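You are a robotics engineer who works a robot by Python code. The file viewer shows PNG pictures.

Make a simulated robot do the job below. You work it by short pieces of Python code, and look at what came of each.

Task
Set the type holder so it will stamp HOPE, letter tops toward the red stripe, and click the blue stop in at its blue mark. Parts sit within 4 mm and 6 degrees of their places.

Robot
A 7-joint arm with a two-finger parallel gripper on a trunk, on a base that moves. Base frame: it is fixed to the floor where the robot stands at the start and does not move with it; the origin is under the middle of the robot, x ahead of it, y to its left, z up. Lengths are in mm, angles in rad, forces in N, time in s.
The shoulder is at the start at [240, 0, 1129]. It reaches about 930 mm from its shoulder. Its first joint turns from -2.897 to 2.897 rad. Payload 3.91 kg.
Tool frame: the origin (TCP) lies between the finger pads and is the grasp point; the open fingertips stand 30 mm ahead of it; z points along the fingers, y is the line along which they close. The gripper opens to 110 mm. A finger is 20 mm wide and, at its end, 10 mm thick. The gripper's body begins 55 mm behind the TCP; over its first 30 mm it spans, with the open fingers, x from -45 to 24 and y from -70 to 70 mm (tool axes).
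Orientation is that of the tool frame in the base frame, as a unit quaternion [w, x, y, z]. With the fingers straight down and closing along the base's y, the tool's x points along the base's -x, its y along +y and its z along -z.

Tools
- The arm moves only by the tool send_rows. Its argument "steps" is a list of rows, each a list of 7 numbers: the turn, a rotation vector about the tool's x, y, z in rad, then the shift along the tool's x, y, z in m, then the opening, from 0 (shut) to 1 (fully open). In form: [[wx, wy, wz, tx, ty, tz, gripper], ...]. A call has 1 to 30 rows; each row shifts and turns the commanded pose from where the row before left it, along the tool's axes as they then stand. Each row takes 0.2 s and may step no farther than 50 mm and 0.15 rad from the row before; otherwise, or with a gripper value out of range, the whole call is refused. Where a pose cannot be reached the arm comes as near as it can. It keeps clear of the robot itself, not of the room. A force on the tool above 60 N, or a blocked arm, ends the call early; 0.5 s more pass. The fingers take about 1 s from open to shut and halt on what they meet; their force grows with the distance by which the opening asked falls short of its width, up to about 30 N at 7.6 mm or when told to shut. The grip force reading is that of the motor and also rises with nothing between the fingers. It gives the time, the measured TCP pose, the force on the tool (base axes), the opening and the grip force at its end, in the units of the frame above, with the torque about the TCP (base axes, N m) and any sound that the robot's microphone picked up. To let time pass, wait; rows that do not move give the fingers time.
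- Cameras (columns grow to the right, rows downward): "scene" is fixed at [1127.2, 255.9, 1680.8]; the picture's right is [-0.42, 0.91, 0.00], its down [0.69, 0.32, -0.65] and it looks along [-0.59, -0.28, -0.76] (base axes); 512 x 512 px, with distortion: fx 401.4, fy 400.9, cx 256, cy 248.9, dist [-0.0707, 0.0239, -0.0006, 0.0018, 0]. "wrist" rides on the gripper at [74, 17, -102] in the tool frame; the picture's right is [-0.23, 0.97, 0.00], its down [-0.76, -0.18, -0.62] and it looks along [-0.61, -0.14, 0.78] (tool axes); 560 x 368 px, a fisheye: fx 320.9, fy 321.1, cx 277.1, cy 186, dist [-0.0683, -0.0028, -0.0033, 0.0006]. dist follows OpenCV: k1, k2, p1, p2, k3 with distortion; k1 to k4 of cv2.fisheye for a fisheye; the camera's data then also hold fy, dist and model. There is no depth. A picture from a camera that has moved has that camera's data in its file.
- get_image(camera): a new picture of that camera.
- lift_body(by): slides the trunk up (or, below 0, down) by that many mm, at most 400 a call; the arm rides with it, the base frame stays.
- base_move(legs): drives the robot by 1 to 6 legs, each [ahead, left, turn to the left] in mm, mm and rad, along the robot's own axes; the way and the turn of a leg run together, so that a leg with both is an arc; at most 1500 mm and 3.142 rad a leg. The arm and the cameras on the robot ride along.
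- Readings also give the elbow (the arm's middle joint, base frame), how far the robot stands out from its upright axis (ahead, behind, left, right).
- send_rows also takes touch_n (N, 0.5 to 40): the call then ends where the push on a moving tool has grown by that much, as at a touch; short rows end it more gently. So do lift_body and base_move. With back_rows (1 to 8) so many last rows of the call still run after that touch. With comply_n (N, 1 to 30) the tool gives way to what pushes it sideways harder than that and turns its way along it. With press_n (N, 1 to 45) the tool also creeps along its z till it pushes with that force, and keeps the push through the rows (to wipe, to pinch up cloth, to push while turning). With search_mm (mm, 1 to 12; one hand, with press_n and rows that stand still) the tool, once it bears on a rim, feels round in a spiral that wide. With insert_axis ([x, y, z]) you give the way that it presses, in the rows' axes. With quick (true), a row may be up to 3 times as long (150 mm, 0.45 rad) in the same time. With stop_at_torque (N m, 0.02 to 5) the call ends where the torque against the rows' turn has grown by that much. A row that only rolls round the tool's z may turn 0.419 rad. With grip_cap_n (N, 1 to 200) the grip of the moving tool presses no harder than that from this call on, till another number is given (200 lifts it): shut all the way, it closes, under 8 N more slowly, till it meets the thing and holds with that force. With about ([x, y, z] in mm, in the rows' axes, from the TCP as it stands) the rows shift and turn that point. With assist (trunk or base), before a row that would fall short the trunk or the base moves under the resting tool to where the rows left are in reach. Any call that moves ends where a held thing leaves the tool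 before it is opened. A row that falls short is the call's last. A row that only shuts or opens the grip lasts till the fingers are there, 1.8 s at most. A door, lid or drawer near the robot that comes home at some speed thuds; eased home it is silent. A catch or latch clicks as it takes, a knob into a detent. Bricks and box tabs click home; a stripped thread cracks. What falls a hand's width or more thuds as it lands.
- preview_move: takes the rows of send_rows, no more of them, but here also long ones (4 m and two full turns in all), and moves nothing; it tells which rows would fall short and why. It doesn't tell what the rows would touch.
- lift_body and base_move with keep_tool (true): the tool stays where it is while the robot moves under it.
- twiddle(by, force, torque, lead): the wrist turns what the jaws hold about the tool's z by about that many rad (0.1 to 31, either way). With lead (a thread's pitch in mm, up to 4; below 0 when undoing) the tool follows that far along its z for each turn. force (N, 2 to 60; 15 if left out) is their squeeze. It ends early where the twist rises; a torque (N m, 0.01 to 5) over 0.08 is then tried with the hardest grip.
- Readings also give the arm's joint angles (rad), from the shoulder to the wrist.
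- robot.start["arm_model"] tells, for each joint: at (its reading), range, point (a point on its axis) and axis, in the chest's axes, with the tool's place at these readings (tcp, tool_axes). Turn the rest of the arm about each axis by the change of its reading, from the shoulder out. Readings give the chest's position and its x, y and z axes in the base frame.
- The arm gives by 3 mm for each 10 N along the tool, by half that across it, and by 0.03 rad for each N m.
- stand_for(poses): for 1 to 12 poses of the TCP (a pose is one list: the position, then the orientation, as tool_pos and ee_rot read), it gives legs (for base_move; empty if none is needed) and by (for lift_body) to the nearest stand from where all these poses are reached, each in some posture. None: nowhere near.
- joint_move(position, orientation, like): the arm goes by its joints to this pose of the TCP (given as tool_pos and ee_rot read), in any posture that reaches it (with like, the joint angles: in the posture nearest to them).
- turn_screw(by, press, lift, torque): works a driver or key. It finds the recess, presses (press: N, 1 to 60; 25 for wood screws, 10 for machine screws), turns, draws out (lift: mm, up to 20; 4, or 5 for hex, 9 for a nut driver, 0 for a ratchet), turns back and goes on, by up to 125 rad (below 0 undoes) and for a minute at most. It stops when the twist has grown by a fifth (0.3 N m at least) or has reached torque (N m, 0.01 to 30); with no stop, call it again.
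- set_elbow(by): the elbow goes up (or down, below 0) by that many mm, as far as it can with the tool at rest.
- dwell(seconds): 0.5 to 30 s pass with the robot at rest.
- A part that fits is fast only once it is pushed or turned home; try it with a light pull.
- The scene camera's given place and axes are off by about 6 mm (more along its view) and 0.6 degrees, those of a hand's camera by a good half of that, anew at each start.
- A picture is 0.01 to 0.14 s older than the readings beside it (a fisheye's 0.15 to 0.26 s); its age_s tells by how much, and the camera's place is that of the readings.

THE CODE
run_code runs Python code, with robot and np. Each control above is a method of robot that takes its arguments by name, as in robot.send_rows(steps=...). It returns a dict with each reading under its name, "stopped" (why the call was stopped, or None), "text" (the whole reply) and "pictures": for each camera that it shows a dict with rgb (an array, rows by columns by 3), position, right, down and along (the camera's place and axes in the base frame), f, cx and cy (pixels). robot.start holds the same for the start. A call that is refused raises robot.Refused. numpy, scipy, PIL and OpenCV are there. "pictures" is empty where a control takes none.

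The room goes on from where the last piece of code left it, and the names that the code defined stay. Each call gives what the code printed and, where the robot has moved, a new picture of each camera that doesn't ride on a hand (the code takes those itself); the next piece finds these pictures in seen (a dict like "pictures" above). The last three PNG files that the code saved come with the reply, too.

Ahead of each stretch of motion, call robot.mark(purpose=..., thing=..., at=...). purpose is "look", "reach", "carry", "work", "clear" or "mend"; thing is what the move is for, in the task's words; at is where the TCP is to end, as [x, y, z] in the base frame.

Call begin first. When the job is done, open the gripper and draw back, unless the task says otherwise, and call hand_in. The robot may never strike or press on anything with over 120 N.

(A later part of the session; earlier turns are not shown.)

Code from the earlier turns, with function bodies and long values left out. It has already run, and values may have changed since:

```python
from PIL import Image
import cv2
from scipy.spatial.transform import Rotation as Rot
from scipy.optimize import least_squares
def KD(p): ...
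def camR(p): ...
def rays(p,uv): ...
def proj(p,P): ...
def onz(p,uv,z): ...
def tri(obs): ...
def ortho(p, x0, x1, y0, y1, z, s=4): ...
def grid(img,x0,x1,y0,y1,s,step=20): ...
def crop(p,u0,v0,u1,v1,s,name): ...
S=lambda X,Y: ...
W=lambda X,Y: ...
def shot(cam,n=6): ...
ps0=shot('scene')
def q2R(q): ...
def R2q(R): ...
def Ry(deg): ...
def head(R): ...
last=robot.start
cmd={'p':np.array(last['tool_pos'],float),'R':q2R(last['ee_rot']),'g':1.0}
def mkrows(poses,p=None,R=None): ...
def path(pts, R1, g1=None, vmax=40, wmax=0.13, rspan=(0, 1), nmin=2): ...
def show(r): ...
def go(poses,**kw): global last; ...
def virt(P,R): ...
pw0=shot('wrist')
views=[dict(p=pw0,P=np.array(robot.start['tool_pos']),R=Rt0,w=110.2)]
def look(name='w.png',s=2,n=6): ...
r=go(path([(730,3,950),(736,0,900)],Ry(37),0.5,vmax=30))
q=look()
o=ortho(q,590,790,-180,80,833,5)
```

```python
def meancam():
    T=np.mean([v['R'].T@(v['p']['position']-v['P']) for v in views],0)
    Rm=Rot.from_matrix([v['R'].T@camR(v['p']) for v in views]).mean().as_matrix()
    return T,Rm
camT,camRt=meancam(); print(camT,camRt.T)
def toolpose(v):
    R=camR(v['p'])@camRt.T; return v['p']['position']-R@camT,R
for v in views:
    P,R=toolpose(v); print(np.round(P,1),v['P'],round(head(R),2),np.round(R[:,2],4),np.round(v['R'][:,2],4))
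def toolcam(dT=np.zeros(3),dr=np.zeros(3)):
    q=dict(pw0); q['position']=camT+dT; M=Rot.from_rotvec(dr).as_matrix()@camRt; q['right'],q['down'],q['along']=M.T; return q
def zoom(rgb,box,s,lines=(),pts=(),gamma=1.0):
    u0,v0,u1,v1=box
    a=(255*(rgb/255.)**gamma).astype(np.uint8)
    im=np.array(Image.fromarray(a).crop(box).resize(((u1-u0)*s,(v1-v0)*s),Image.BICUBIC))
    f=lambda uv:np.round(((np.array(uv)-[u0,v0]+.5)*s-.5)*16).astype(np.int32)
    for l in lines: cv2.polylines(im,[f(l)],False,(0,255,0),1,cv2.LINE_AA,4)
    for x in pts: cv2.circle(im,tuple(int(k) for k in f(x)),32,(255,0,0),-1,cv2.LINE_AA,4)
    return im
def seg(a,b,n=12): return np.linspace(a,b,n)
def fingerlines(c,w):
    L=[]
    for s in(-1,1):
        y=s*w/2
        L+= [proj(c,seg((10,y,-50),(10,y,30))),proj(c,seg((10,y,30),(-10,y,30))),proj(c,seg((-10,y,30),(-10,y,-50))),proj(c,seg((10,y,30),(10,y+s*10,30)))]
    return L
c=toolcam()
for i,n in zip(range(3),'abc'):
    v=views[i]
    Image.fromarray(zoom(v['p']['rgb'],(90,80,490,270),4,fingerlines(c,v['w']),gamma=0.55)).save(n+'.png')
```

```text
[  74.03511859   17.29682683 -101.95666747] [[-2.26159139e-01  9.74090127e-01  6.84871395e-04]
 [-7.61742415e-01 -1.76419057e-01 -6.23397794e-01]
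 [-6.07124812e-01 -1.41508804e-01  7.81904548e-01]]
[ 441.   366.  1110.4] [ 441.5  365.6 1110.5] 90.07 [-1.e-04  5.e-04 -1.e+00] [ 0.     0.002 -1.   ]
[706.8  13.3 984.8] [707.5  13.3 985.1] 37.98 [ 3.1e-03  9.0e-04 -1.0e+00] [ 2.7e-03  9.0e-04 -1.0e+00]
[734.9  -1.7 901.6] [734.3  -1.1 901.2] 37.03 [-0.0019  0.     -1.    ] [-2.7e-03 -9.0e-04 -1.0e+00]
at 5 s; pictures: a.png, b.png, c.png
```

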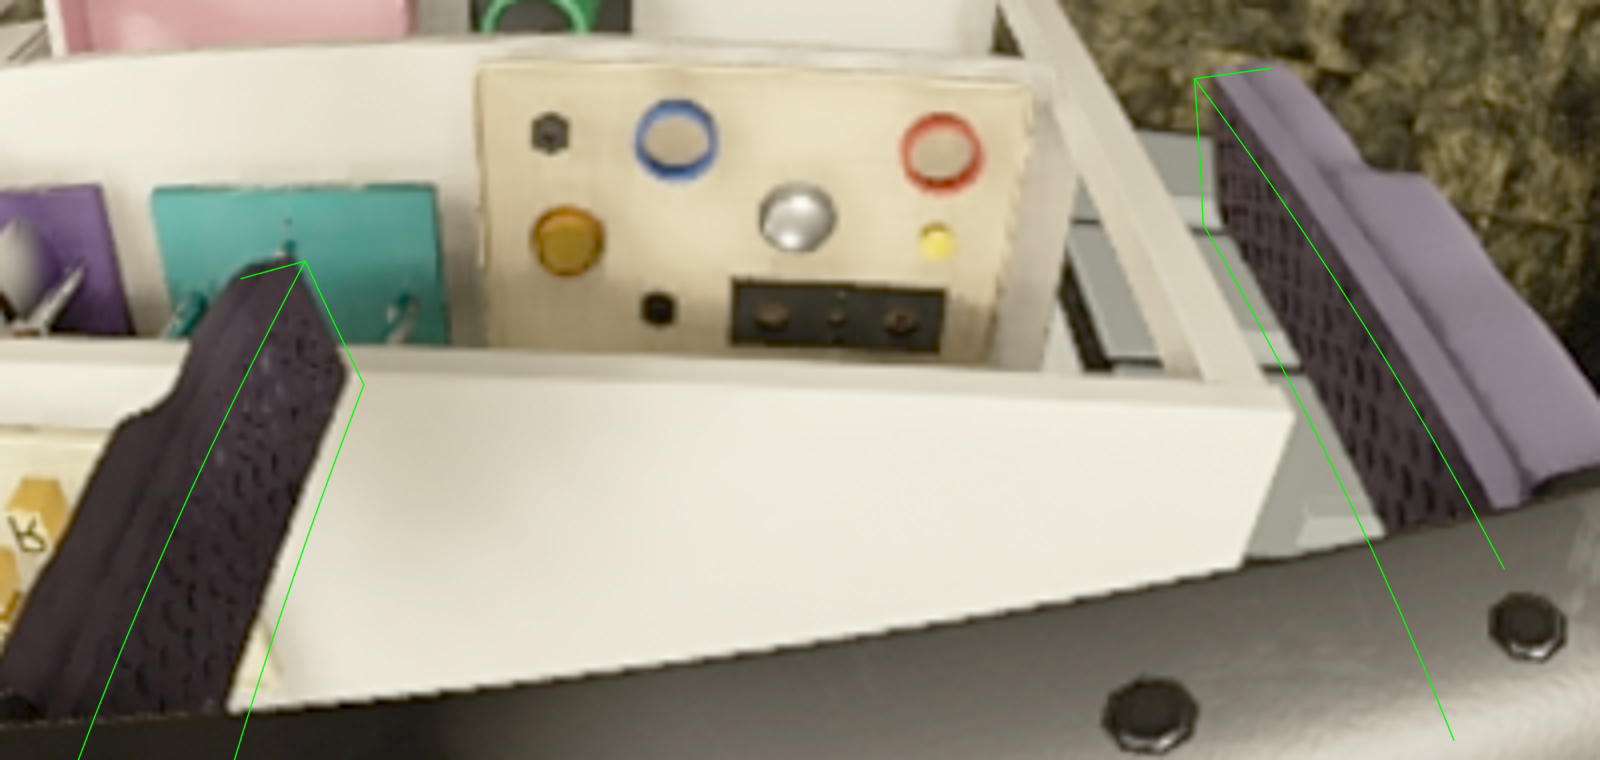

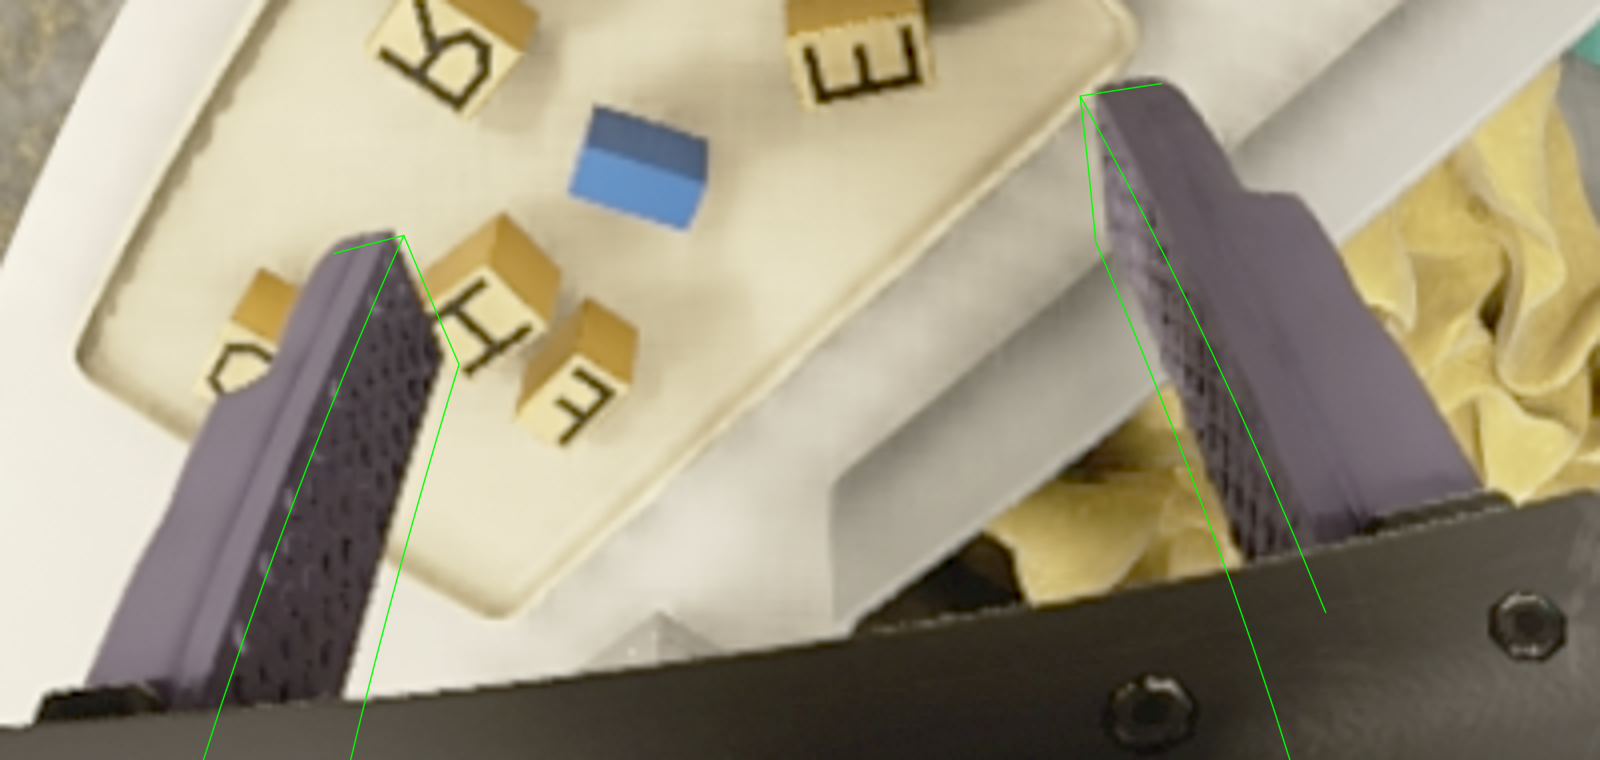

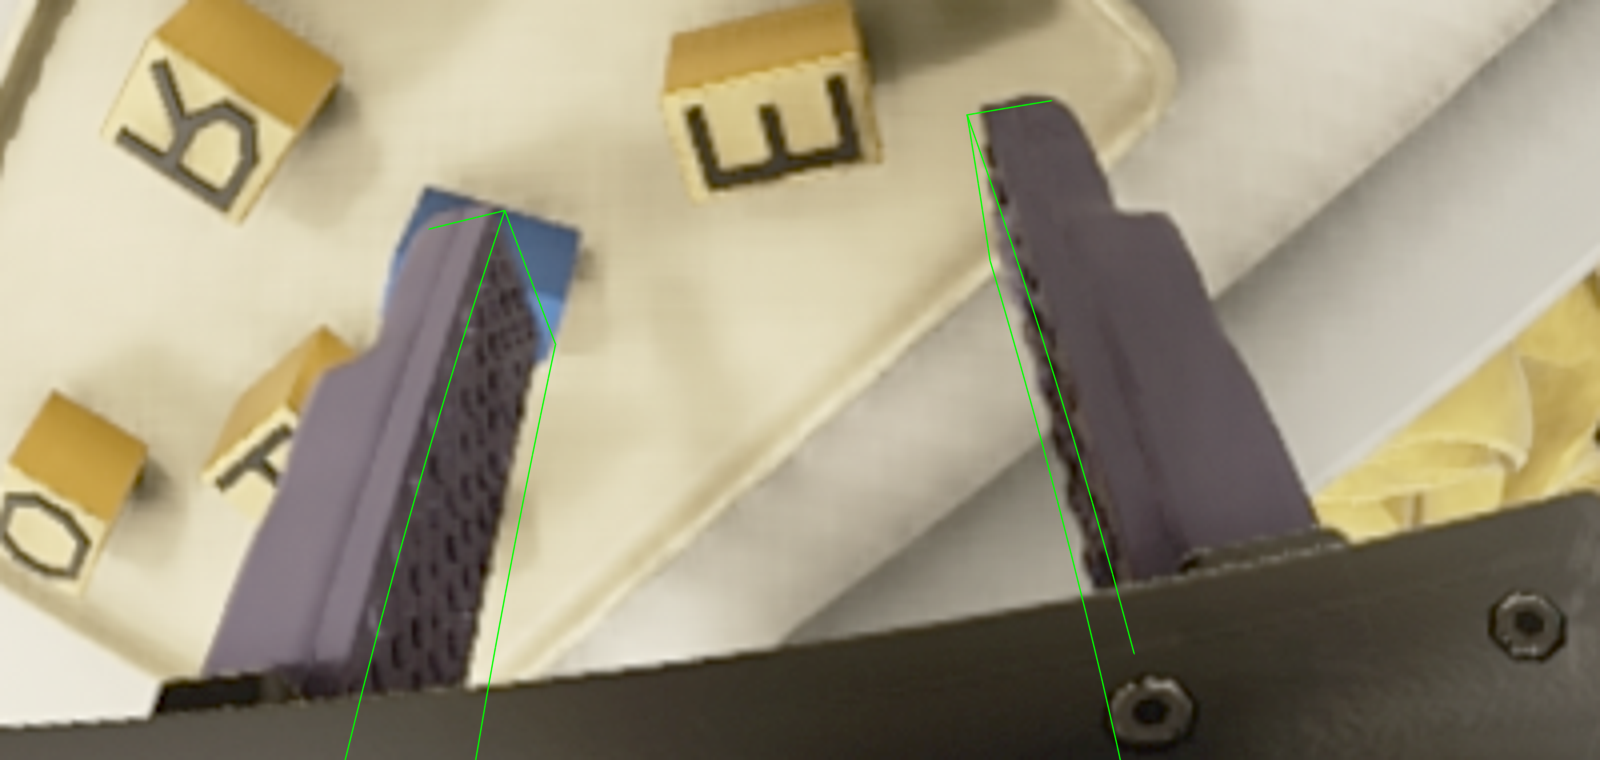

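```python
def O2uv(q,c,r,x1=790,y1=80,s=5,z=833): return proj(q,[x1-r/s,y1-c/s,z])[0]
# box corners: index 0:(right,up) 1:(right,down) 2:(left,down) 3:(left,up); 't'/'b'
man={1:{'E':{'t0':(398,166),'t1':(486,277),'t2':(415,335),'t3':(328,222),'b3':(303,247),'b2':(381,353)},
        'P':{'t3':(352,607),'t0':(378,704),'t1':(240,749),'t2':(208,653)},
        'R':{'t3':(547,582),'t0':(648,610),'t1':(610,749),'t2':(510,722),'b3':(498,580),'b2':(462,708)},
        'S':{'t3':(617,337),'t0':(682,332),'t1':(692,476),'t2':(626,484),'b3':(563,359),'b2':(572,489)},
        'O':{'t3':(1033,817),'t2':(1165,851),'b3':(933,797)},
        'H':{'t0':(868,431),'t3':(817,531),'b3':(742,535),'b0':(790,442)}},
     2:{'E':{'t0':(414,167),'t1':(501,281),'t2':(429,338),'t3':(341,222),'b3':(309,247),'b2':(385,348)},
        'P':{'t3':(360,613),'t0':(387,711),'t1':(250,752),'t2':(221,653)},
        'R':{'t3':(560,587),'t0':(662,617),'t1':(624,757),'t2':(521,727),'b3':(497,567),'b2':(461,690)},
        'S':{'b3':(560,353),'b2':(570,477)},
        'O':{'t0':(1065,701),'t1':(1207,736),'t2':(1175,857),'t3':(1034,824),'b0':(938,667),'b3':(912,774)},
        'H':{'b3':(729,523),'t2':(957,608)}}}
obs=[(i,k,cn,O2uv(views[i]['p'],*cr)) for i in man for k in man[i] for cn,cr in man[i][k].items()]
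Z=lambda X,Y:np.array([90+(X+.5)/4-.5,80+(Y+.5)/4-.5])
fobs=[(110,-1,10,Z(296,257)),(110,-1,-10,Z(347,372)),(110,1,10,Z(1211,71)),(110,1,-10,Z(1219,213)),(82.4,-1,10,Z(393,230)),(82.4,-1,-10,Z(443,353)),(82.4,1,10,Z(1096,88)),(55,-1,10,Z(493,205)),(55,-1,-10,Z(540,333)),(55,1,10,Z(981,107))]
def corner(b,cn):
    x,y,a,w,d,zt,zb=b; a=np.radians(a); u=np.array([np.cos(a),np.sin(a)]); rt=np.array([np.sin(a),-np.cos(a)])
    sx,sy=[(1,1),(1,-1),(-1,-1),(-1,1)][int(cn[1])]
    return np.r_[np.array([x,y])+rt*sx*w/2+u*sy*d/2, zt if cn[0]=='t' else zb]
def wcam(v,dT,dr,dp=np.zeros(3),dq=np.zeros(3)):
    P,R=toolpose(v); P=P+dp; R=Rot.from_rotvec(dq).as_matrix()@R
    q=dict(v['p']); q['position']=P+R@(camT+dT); M=R@Rot.from_rotvec(dr).as_matrix()@camRt; q['right'],q['down'],q['along']=M.T; return q
init={'E':(740,-2,38,18),'P':(654,20,-74,20),'R':(657,-36,-16,21),'S':(708,-51,4,13),'O':(634,-140,76,24),'H':(687,-100,62,22)}
names=list(init)
def unpack(x):
    B={k:np.r_[x[13+4*i:17+4*i],x[7],x[8] if k!='S' else x[10],x[9]] for i,k in enumerate(names)}
    return x[:3],x[3:6],B
def res(x):
    dT,dr,B=unpack(x); C={i:wcam(views[i],dT,dr) for i in man}; r=[]
    for i,k,cn,uv in obs: r+=list((proj(C[i],corner(B[k],cn))[0]-uv)/0.4)
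    c=toolcam(dT,dr)
    for w,s,xx,uv in fobs: r+=list((proj(c,[xx*(1+x[11]),s*(w/2+x[6]),30+x[12]])[0]-uv)/0.5)
    return np.r_[r,dT/2.5,dr/0.005,x[11]/0.02,x[12]/0.3]
x0=np.r_[np.zeros(6),1,28,836,810,836,0,0,np.ravel([init[k] for k in names])]
sol=least_squares(res,x0); x=sol.x; sd=np.sqrt(np.diag(np.linalg.inv(sol.jac.T@sol.jac)))
np.set_printoptions(suppress=True,precision=4,linewidth=150)
print(x[:13],sd[:13],np.sqrt(np.mean(sol.fun**2)))
dT,dr,B=unpack(x)
for k in B: print(k,np.round(B[k],1))
```

```text
[  0.2069   1.9578   1.4299   0.0151  -0.0128   0.0029   1.6376  28.3999 837.6379 814.0248 836.2797  -0.0411  -0.0225] [0.507  0.3045 0.8864 0.0016 0.0011 0.0018 0.2913 0.1355 1.0414 1.093  1.2587 0.0098 0.2981] 1.079943697048745
E [739.1  -4.2  37.8  17.4  28.4 837.6 814. ]
P [655.4  18.8 -73.7  19.9  28.4 837.6 814. ]
R [657.2 -37.6 -15.9  21.   28.4 837.6 814. ]
S [708.2 -53.3   4.4  13.1  28.4 836.3 814. ]
O [ 635.1 -143.5   76.4   24.7   28.4  837.6  814. ]
H [ 686.6 -102.5   61.6   22.9   28.4  837.6  814. ]
at 5 s; pictures: none, as the robot has not moved
```

```python
def res(x):
    dT,dr,B=unpack(x); e=x[-12:].reshape(2,6); C={i:wcam(views[i],dT,dr,e[i-1,:3],e[i-1,3:]) for i in man}; r=[]
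    for i,k,cn,uv in obs: r+=list((proj(C[i],corner(B[k],cn))[0]-uv)/0.4)
    c=toolcam(dT,dr)
    for w,s,xx,uv in fobs: r+=list((proj(c,[xx*(1+x[11]),s*(w/2+x[6]),30+x[12]])[0]-uv)/0.5)
    return np.r_[r,dT/2.5,dr/0.005,x[11]/0.02,x[12]/0.3,e[:,:3].ravel()/0.4,e[:,3:].ravel()/0.002]
sol=least_squares(res,np.r_[x0,np.zeros(12)],x_scale='jac'); x=sol.x; sd=np.sqrt(np.diag(np.linalg.inv(sol.jac.T@sol.jac)))
print(x[:13],sd[:13],x[-12:],np.sqrt(np.mean(sol.fun**2)))
dT,dr,B=unpack(x)
for k in B: print(k,np.round(B[k],1))
print(np.round(sol.fun[:2*len(obs)+20].reshape(-1,2).T*.4,1))
crop(ps0,80,268,160,344,14,'a.png')
crop(views[0]['p'],28,230,92,275,18,'b.png')
```

```text
[ -1.1577   0.5252   0.4155   0.0074  -0.0015  -0.0017   1.6131  28.7179 834.8838 810.6331 833.7594  -0.0448  -0.0061] [0.6254 0.4968 0.9236 0.0027 0.0032 0.0021 0.2916 0.2572 1.9473 2.14   2.1151 0.0098 0.2981] [-0.1309 -0.8299  0.0835 -0.001  -0.0003 -0.0027  0.1309  0.8299 -0.0835  0.0004  0.0005  0.0021] 0.8562635993982192
E [739.6  -4.1  37.9  17.7  28.7 834.9 810.6]
P [654.5  18.6 -73.2  20.2  28.7 834.9 810.6]
R [656.7 -38.2 -15.5  21.1  28.7 834.9 810.6]
S [708.3 -53.6   4.5  13.1  28.7 833.8 810.6]
O [ 635.4 -144.2   76.9   25.1   28.7  834.9  810.6]
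H [ 686.7 -103.2   62.    22.8   28.7  834.9  810.6]
[[ 0.2 -0.6  0.   0.5 -0.1 -0.1 -0.  -0.4  0.3  0.4 -0.2 -0.3 -0.2  0.1 -0.3 -0.2 -0.2 -0.2 -0.1  0.4  0.3 -0.1  0.2  0.2  0.2  0.  -0.  -0.  -0.2
   0.1 -0.5  0.1 -0.1  0.4  0.2  0.1  0.   0.  -0.4 -0.1  0.2  0.5  0.1  0.   0.2  0.3 -0.4 -0.2  0.2 -0.1 -0.2 -0.1 -0.2 -0.3  0.5 -0.3  0.7 -0.2
  -0.4 -0.6  0.   0.4 -0.1  0.3  0.2]
 [ 0.5  0.3  0.8  0.6 -1.1 -0.4 -0.8 -0.1  0.1  0.8  0.1  0.3  0.2 -0.1 -0.1  0.2 -0.2 -0.2  0.   0.4  0.1  0.2 -1.2 -0.   0.2  0.1 -0.4 -0.   0.1
  -0.3 -0.1  0.6  0.4 -0.8 -0.4 -0.1  0.5 -0.1 -0.2 -0.2  0.  -0.3 -0.3 -0.2  0.4  0.1 -0.4  0.1 -0.1  0.1  0.4  0.3  0.3  0.4 -0.3 -0.4  0.3  0.2
  -0.2  0.   0.2 -0.   0.   0.1 -0.1]]
at 5 s; pictures: a.png, b.png
```

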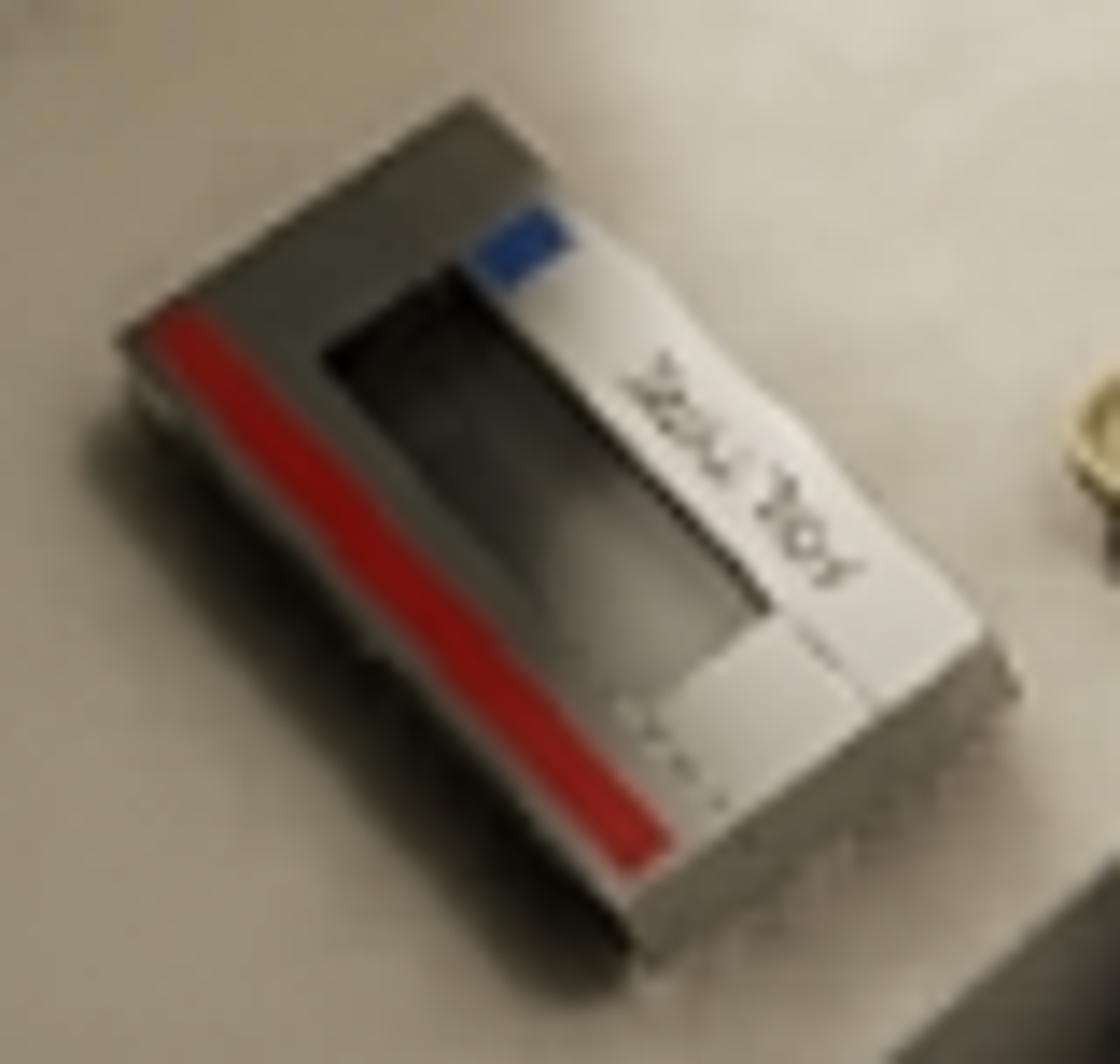

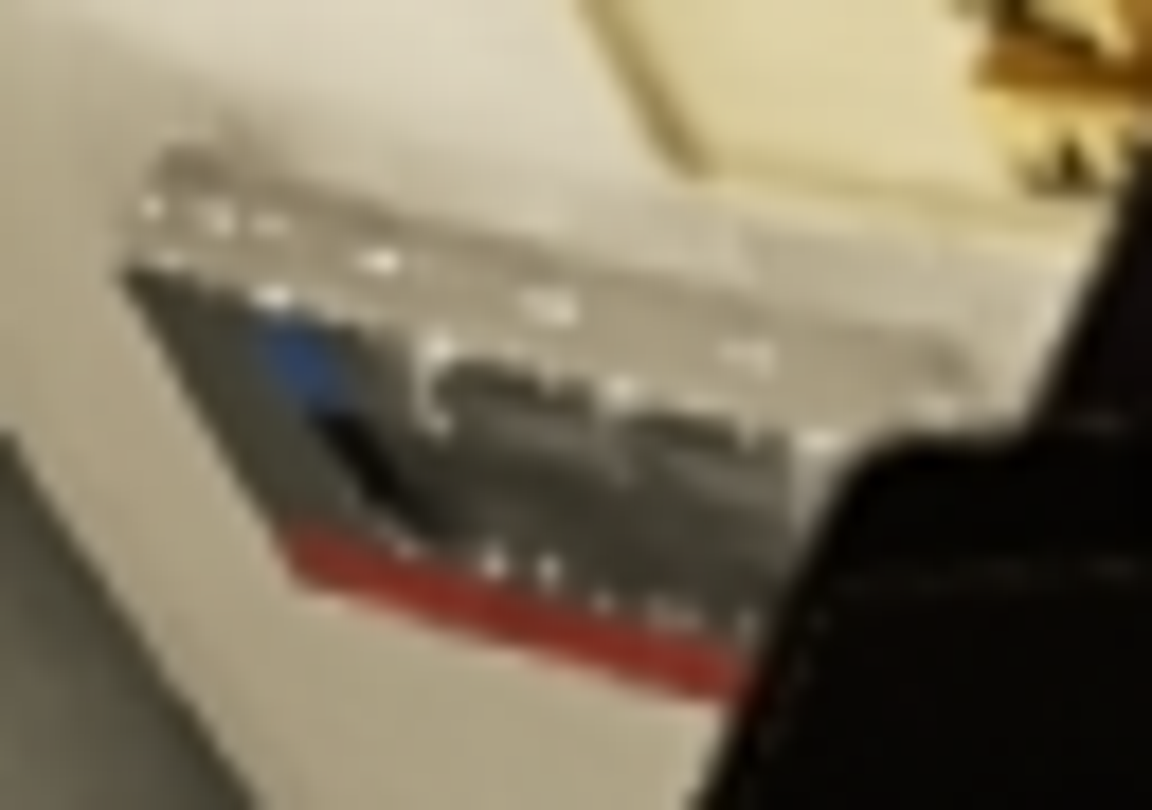

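```python
r=go(path([(740.2,-3.4,880),(740.2,-3.4,856.3)],Ry(37.9),0.38,vmax=15))
q=look()
print(toolpose(views[-1]))
def boxlines(c,b):
    return [proj(c,seg(corner(b,a),corner(b,e))) for a,e in [('t0','t1'),('t1','t2'),('t2','t3'),('t3','t0'),('t2','b2'),('t3','b3'),('b2','b3')]]
v=views[-1]
Image.fromarray(zoom(q['rgb'],(180,60,380,220),6,boxlines(wcam(v,dT,dr),B['E'])+fingerlines(toolcam(dT,dr),v['w']+3.2),gamma=0.7)).save('a.png')
```

```text
t 6.2 pos [739.6, -4.1, 856.6] head 38.05 z [-0.0027 -0.0009 -1.    ] F [0.3, -0.1, 0.4] T [-0.02, -0.02, -0.01] w 41.5 gf 0.1 stop None
cmd [740.2  -3.4 856.3]
view 3 cam-in-tool [  74.15   17.06 -100.78]
(array([738.96  ,  -4.1778, 855.3199]), array([[-0.6141,  0.7892, -0.0045],
       [ 0.7892,  0.6142, -0.0003],
       [ 0.0025, -0.0037, -1.    ]]))
at 6 s; pictures: scene, w.png, a.png
```

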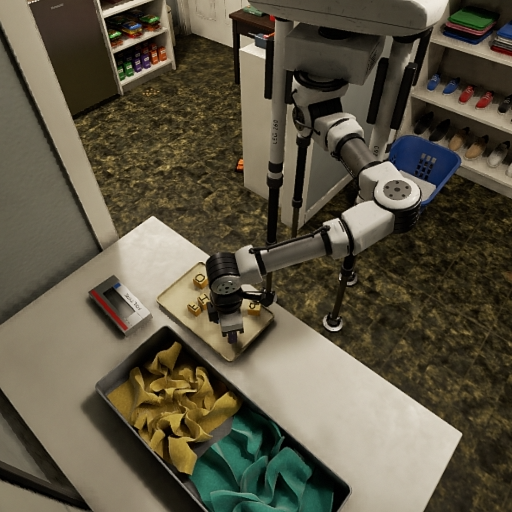

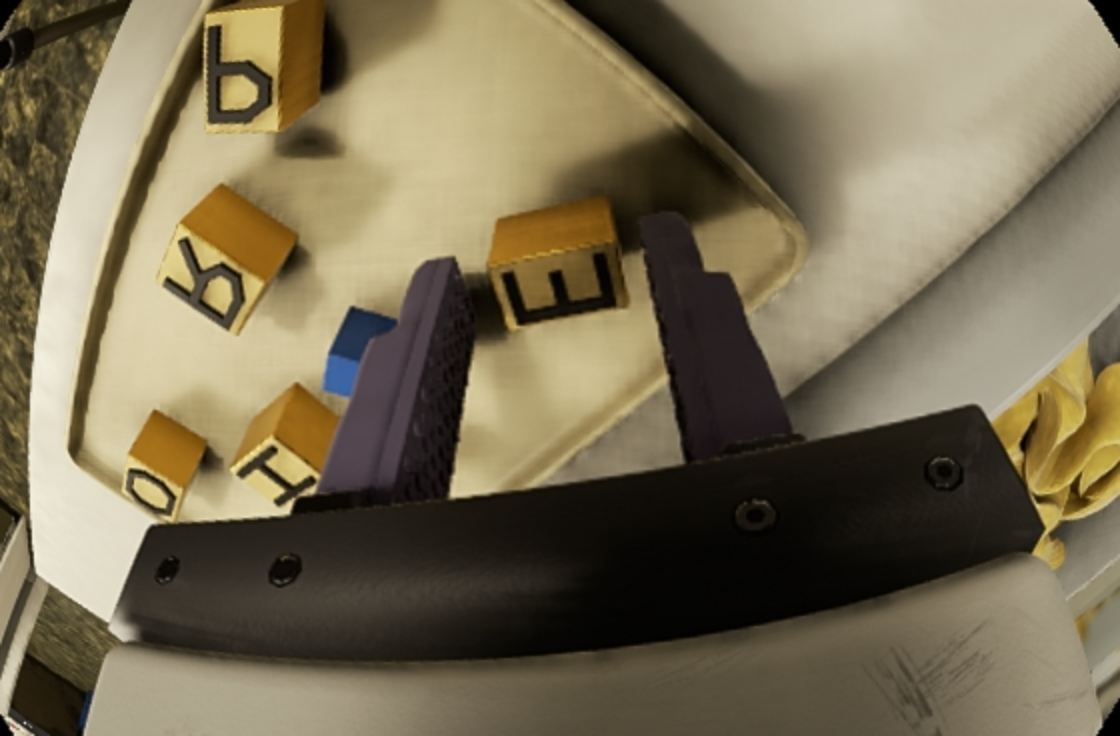

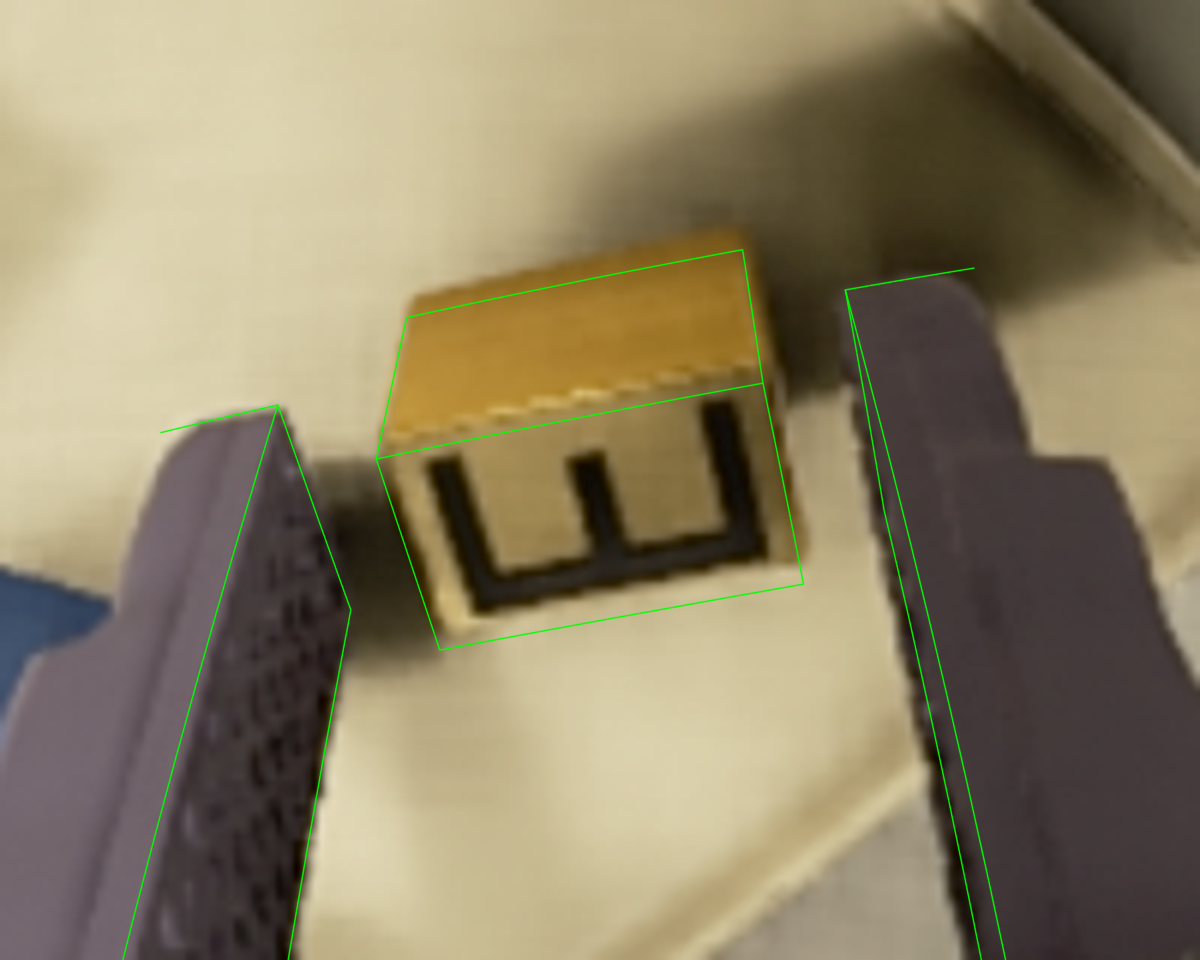

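```python
camT=np.array([74.03,17.15,-101.85]); camRt=meancam()[1]
def toolpose(v):
    R=camR(v['p'])@camRt.T; Rm=Rot.from_matrix([R,v['R']]).mean().as_matrix()
    return (v['p']['position']-R@camT+v['P'])/2,Rm
q=views[3]['p']
Image.fromarray(ortho(q,590,790,-180,80,833,5)).save('a.png')
am=robot.start['arm_model']
def FK(r):
    T=np.eye(4)
    for a0,a,pt,ax in zip(am['at'],r['joint angles'],am['point'],am['axis']):
        ax=np.array(ax)/np.linalg.norm(ax); M=np.eye(4); M[:3,:3]=Rot.from_rotvec(ax*(a-a0)).as_matrix(); M[:3,3]=np.array(pt)-M[:3,:3]@pt; T=T@M
    C=np.array(r['chest axes']).T
    return np.array(r['chest position'])+C@(T[:3,:3]@am['tcp']+T[:3,3]), C@T[:3,:3]@np.array(am['tool_axes']).T
print(FK(last),toolpose(views[3]))
```

```text
(array([740.973 ,  -4.1005, 856.5491]), array([[-0.6168,  0.7871, -0.0033],
       [ 0.7871,  0.6168, -0.0015],
       [ 0.0009, -0.0036, -1.    ]])) (array([739.3836,  -4.0891, 856.0257]), array([[-0.6155,  0.7881, -0.0034],
       [ 0.7881,  0.6155, -0.0007],
       [ 0.0015, -0.0031, -1.    ]]))
at 6 s; pictures: a.png
```

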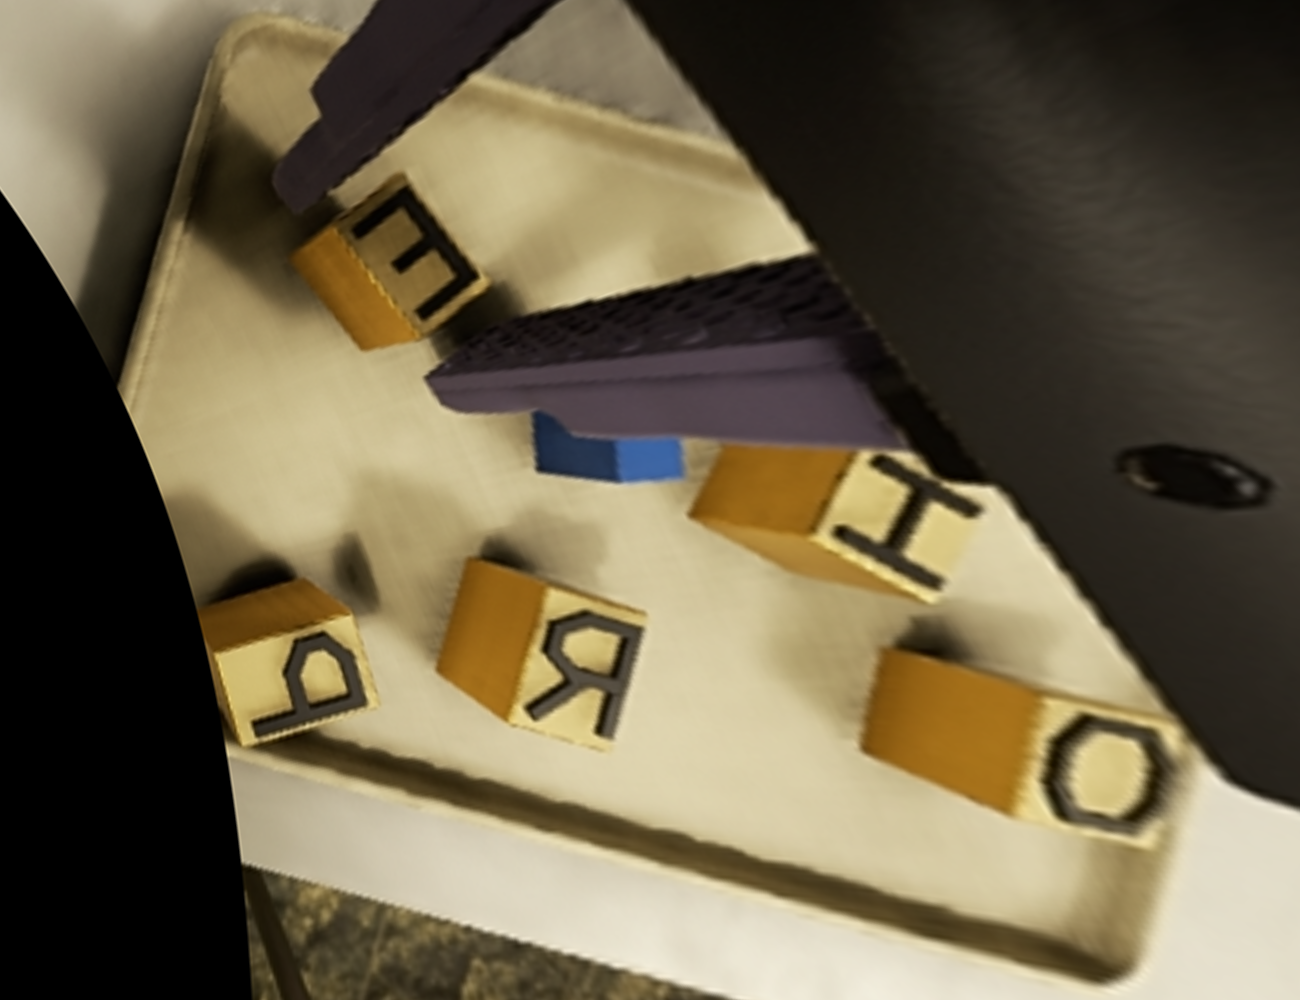

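```python
views[3]['r']=last
man3={'E':{'t0':(401,174),'t1':(488,287),'t2':(419,340),'t3':(333,228),'b3':(291,258),'b2':(364,351)},
      'P':{'t3':(353,612),'t0':(379,707),'t1':(243,746),'t2':(214,653),'b3':(303,578)},
      'R':{'t3':(546,585),'t0':(647,613),'t1':(610,751),'t2':(507,721),'b3':(469,557),'b2':(436,672)},
      'S':{'t2':(616,482),'t1':(684,479),'b2':(536,472)},
      'H':{'t3':(810,536),'t2':(935,603),'b3':(690,515)},
      'O':{'t0':(1043,692),'t2':(1152,849),'t3':(1013,816),'b0':(884,648),'b3':(860,749)}}
obs+=[(3,k,cn,O2uv(views[3]['p'],*cr)) for k in man3 for cn,cr in man3[k].items()]
def BA():
    global dT,dr,B,VE,x,sol
    vi=sorted({o[0] for o in obs}); n0=len(x0)
    def res(x):
        dT,dr,B=unpack(x); e=x[n0:].reshape(-1,6); C={i:wcam(views[i],dT,dr,e[j,:3],e[j,3:]) for j,i in enumerate(vi)}; r=[]
        for i,k,cn,uv in obs: r+=list((proj(C[i],corner(B[k],cn))[0]-uv)/0.4)
        c=toolcam(dT,dr)
        for w,s,xx,uv in fobs: r+=list((proj(c,[xx*(1+x[11]),s*(w/2+x[6]),30+x[12]])[0]-uv)/0.5)
        return np.r_[r,dT/2.5,dr/0.005,x[11]/0.04,x[12]/0.5,e[:,:3].ravel()/0.3,e[:,3:].ravel()/0.0012]
    sol=least_squares(res,np.r_[x0,np.zeros(6*len(vi))],x_scale='jac'); x=sol.x; sd=np.sqrt(np.diag(np.linalg.inv(sol.jac.T@sol.jac)))
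    print(x[:13],'\n',sd[:13],'\n',x[n0:].reshape(-1,6),np.sqrt(np.mean(sol.fun**2)))
    dT,dr,B=unpack(x); VE={i:x[n0:].reshape(-1,6)[j] for j,i in enumerate(vi)}
    for k in B: print(k,np.round(B[k],1))
BA()
```

```text
[ -1.5761   0.6479   0.5857   0.0071  -0.0006  -0.0019   1.4834  29.181  830.7708 805.8344 828.3318  -0.0553  -0.0266] 
 [0.5616 0.3656 0.9819 0.0019 0.0022 0.0019 0.2978 0.1432 1.2443 1.321  1.2916 0.0108 0.4915] 
 [[-0.5115 -0.5925  0.1601 -0.0009  0.0009 -0.0014]
 [ 0.5066  0.7583 -0.6464  0.001  -0.0009  0.0021]
 [ 0.0049 -0.1658  0.4862 -0.0002  0.     -0.0011]] 0.8956581788923121
E [740.5  -5.3  38.   17.8  29.2 830.8 805.8]
P [653.9  17.8 -73.3  20.4  29.2 830.8 805.8]
R [656.3 -40.  -15.4  21.6  29.2 830.8 805.8]
S [708.9 -56.1   4.2  13.9  29.2 828.3 805.8]
O [ 634.8 -147.8   76.8   25.8   29.2  830.8  805.8]
H [ 686.8 -106.1   62.1   23.1   29.2  830.8  805.8]
at 6 s; pictures: none, as the robot has not moved
```

```python
Z0=lambda X,Y:np.array([20+(X+.5)/8-.5,170+(Y+.5)/8-.5])
m0={'R':{'t1':(570,303),'t2':(636,308),'b1':(607,235),'b2':(675,237)},'O':{'t2':(270,297),'t3':(333,302),'b2':(307,237),'b3':(372,240),'b0':(410,310),'t0':(370,380)},'H':{'t2':(465,422),'t3':(535,438),'b2':(498,358),'b3':(570,373)}}
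obs+=[(0,k,cn,Z0(*cr)) for k in m0 for cn,cr in m0[k].items()]
BA()
views[3]['scene']=shot('scene')
crop(views[3]['scene'],180,265,280,365,9,'a.png')
```

```text
[ -1.524    0.5528   1.0944   0.0075  -0.0024  -0.0032   1.3493  29.0868 830.7551 805.8905 828.3236  -0.0558  -0.0468] 
 [0.5449 0.2299 0.9341 0.0013 0.0018 0.0014 0.2814 0.1216 1.1006 1.1607 1.1512 0.0107 0.4913] 
 [[ 0.0669  0.0562  0.0707 -0.0005 -0.0005  0.001 ]
 [-0.5512 -0.5358  0.0514 -0.0007  0.001  -0.0016]
 [ 0.4816  0.7317 -0.6797  0.001  -0.0009  0.0021]
 [ 0.0027 -0.2521  0.5576 -0.0001  0.0001 -0.0012]] 0.9892744846553198
E [740.5  -5.4  38.1  17.8  29.1 830.8 805.9]
P [654.1  17.5 -73.2  20.4  29.1 830.8 805.9]
R [656.6 -40.2 -15.4  21.5  29.1 830.8 805.9]
S [709.1 -56.2   4.2  13.9  29.1 828.3 805.9]
O [ 635.2 -147.9   76.9   25.7   29.1  830.8  805.9]
H [ 687.1 -106.3   62.5   23.2   29.1  830.8  805.9]
at 6 s; pictures: a.png
```

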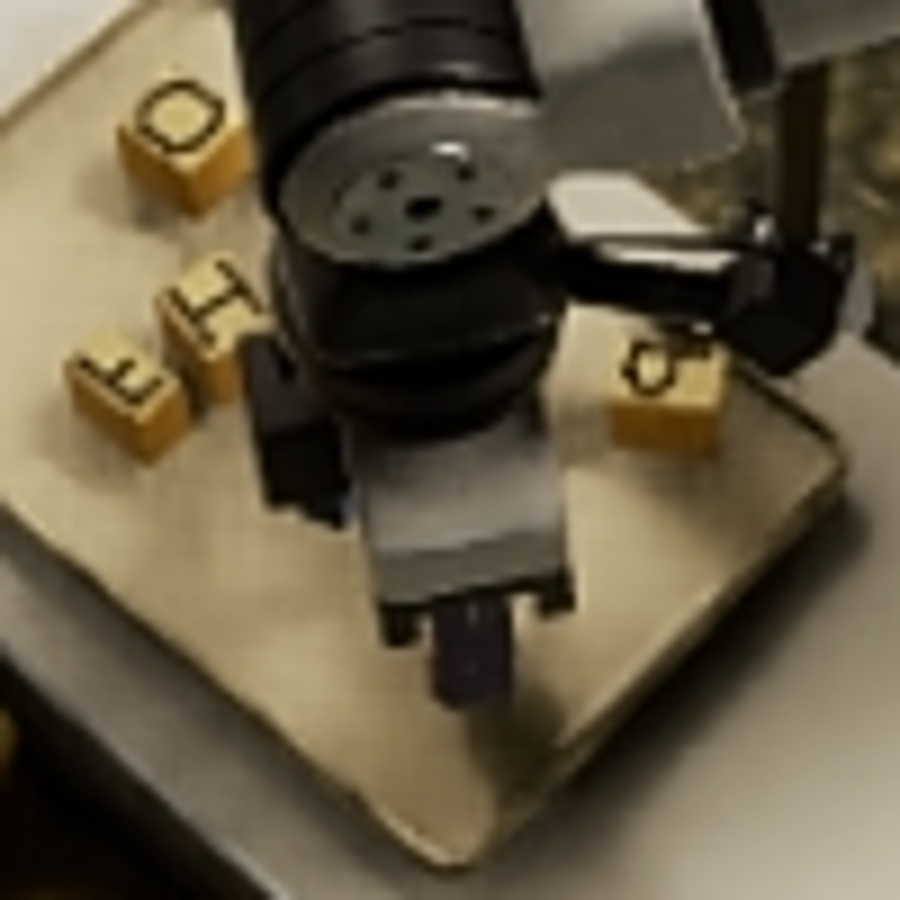

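```python
P=cmd['p']+[1.0,-1.1,-4.3]; R=cmd['R']
r=go([(P,R,0.33),(P,R,0.0)])
q=look()
v=views[-1]
Image.fromarray(zoom(q['rgb'],(180,60,380,220),6,boxlines(wcam(v,dT,dr),B['E'])+fingerlines(toolcam(dT,dr),v['w']+2.7),gamma=0.7)).save('a.png')
```

```text
t 6.9 pos [740.2, -4.9, 852.4] head 38.05 z [-0.0018  0.0009 -1.    ] F [0.4, -0.1, 1.0] T [0.0, 0.01, -0.04] w 29.6 gf 29.6 stop None
cmd [741.2  -4.5 852. ]
view 4 cam-in-tool [  73.72   18.23 -102.58]
at 7 s; pictures: scene, w.png, a.png
```

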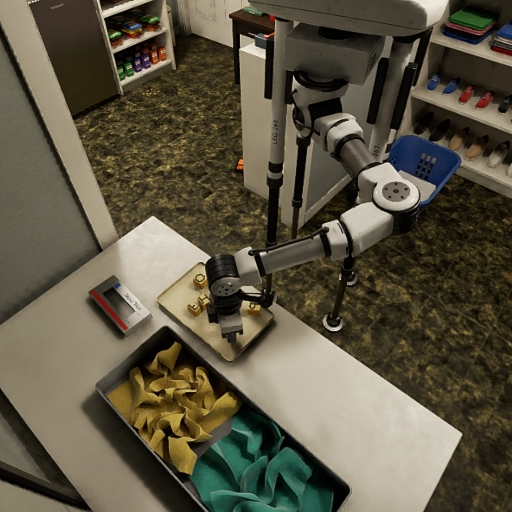

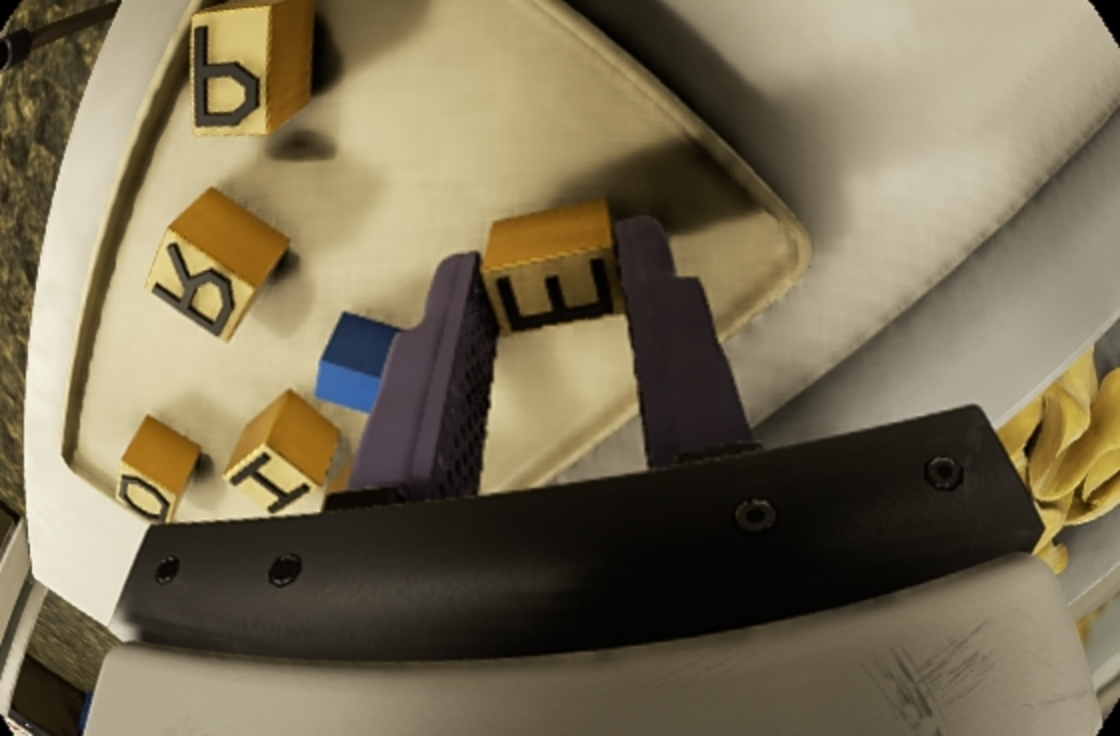

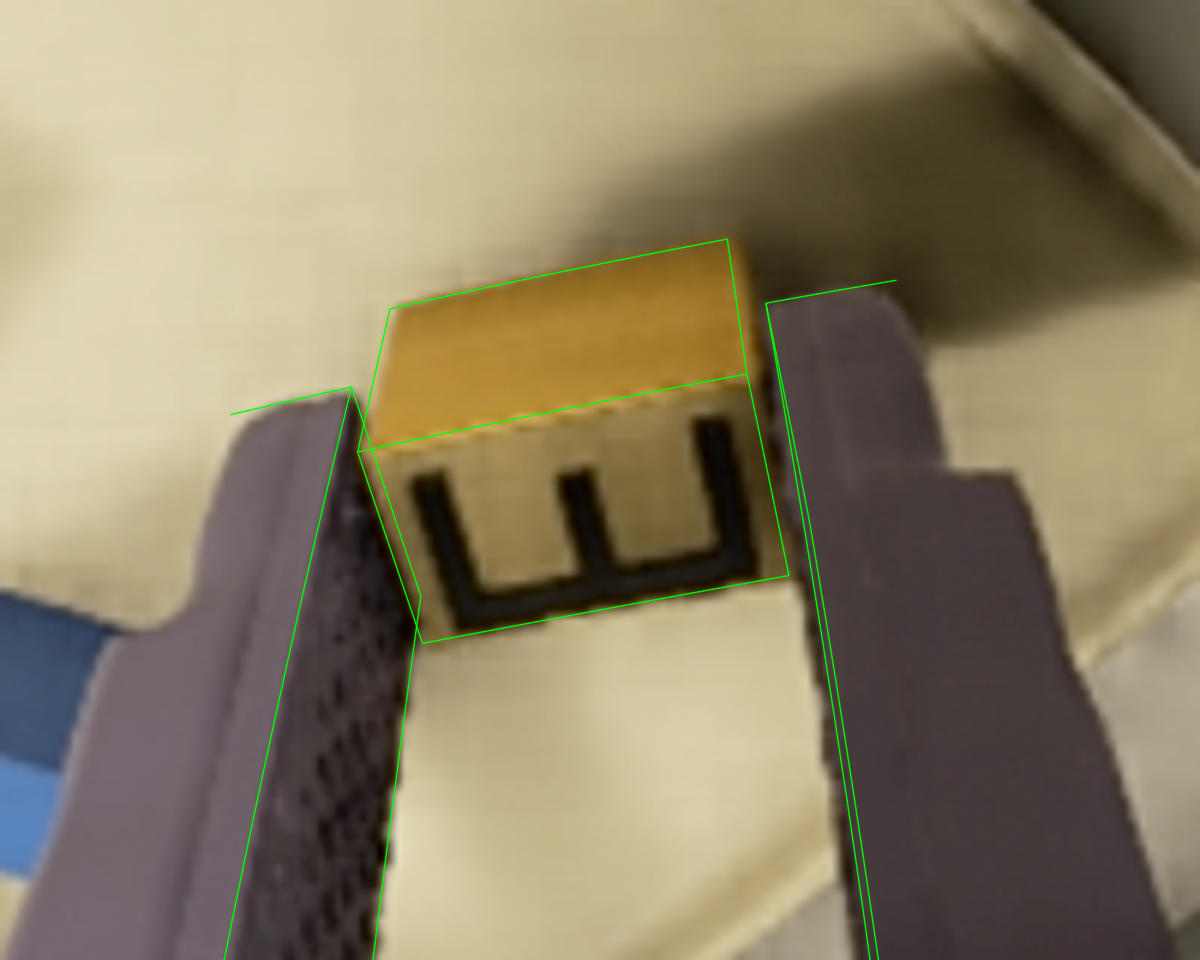

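```python
print('bin corner',tri([(wcam(views[1],dT,dr),W(598,470)),(ps0,S(572,516))]))
robot.mark(purpose='carry',thing='E type',at=[801,-259,860])
r=go(path([(741,-5,935),(735,-170,935),(799,-255,912)],Ry(-18),0.0,vmax=35,rspan=(0.1,1)))
q=look()
views[-1]['scene']=shot('scene')
c=wcam(views[-1],dT,dr)
o=ortho(c,720,870,-400,-190,824,6)
Image.fromarray(grid(o,720,870,-400,-190,6)).save('a.png')
```

```text
bin corner (array([ 795.6676, -128.7982,  867.7922]), [2.6, 2.6])
t 9.5 pos [798.5, -254.6, 913.2] head -17.82 z [-0.0025 -0.0068 -1.    ] F [-0.3, -0.6, -1.0] T [0.0, -0.02, 0.0] w 29.5 gf 30.5 stop None
cmd [ 799. -255.  912.]
view 5 cam-in-tool [  73.08   17.21 -102.13]
at 10 s; pictures: scene, w.png, a.png
```

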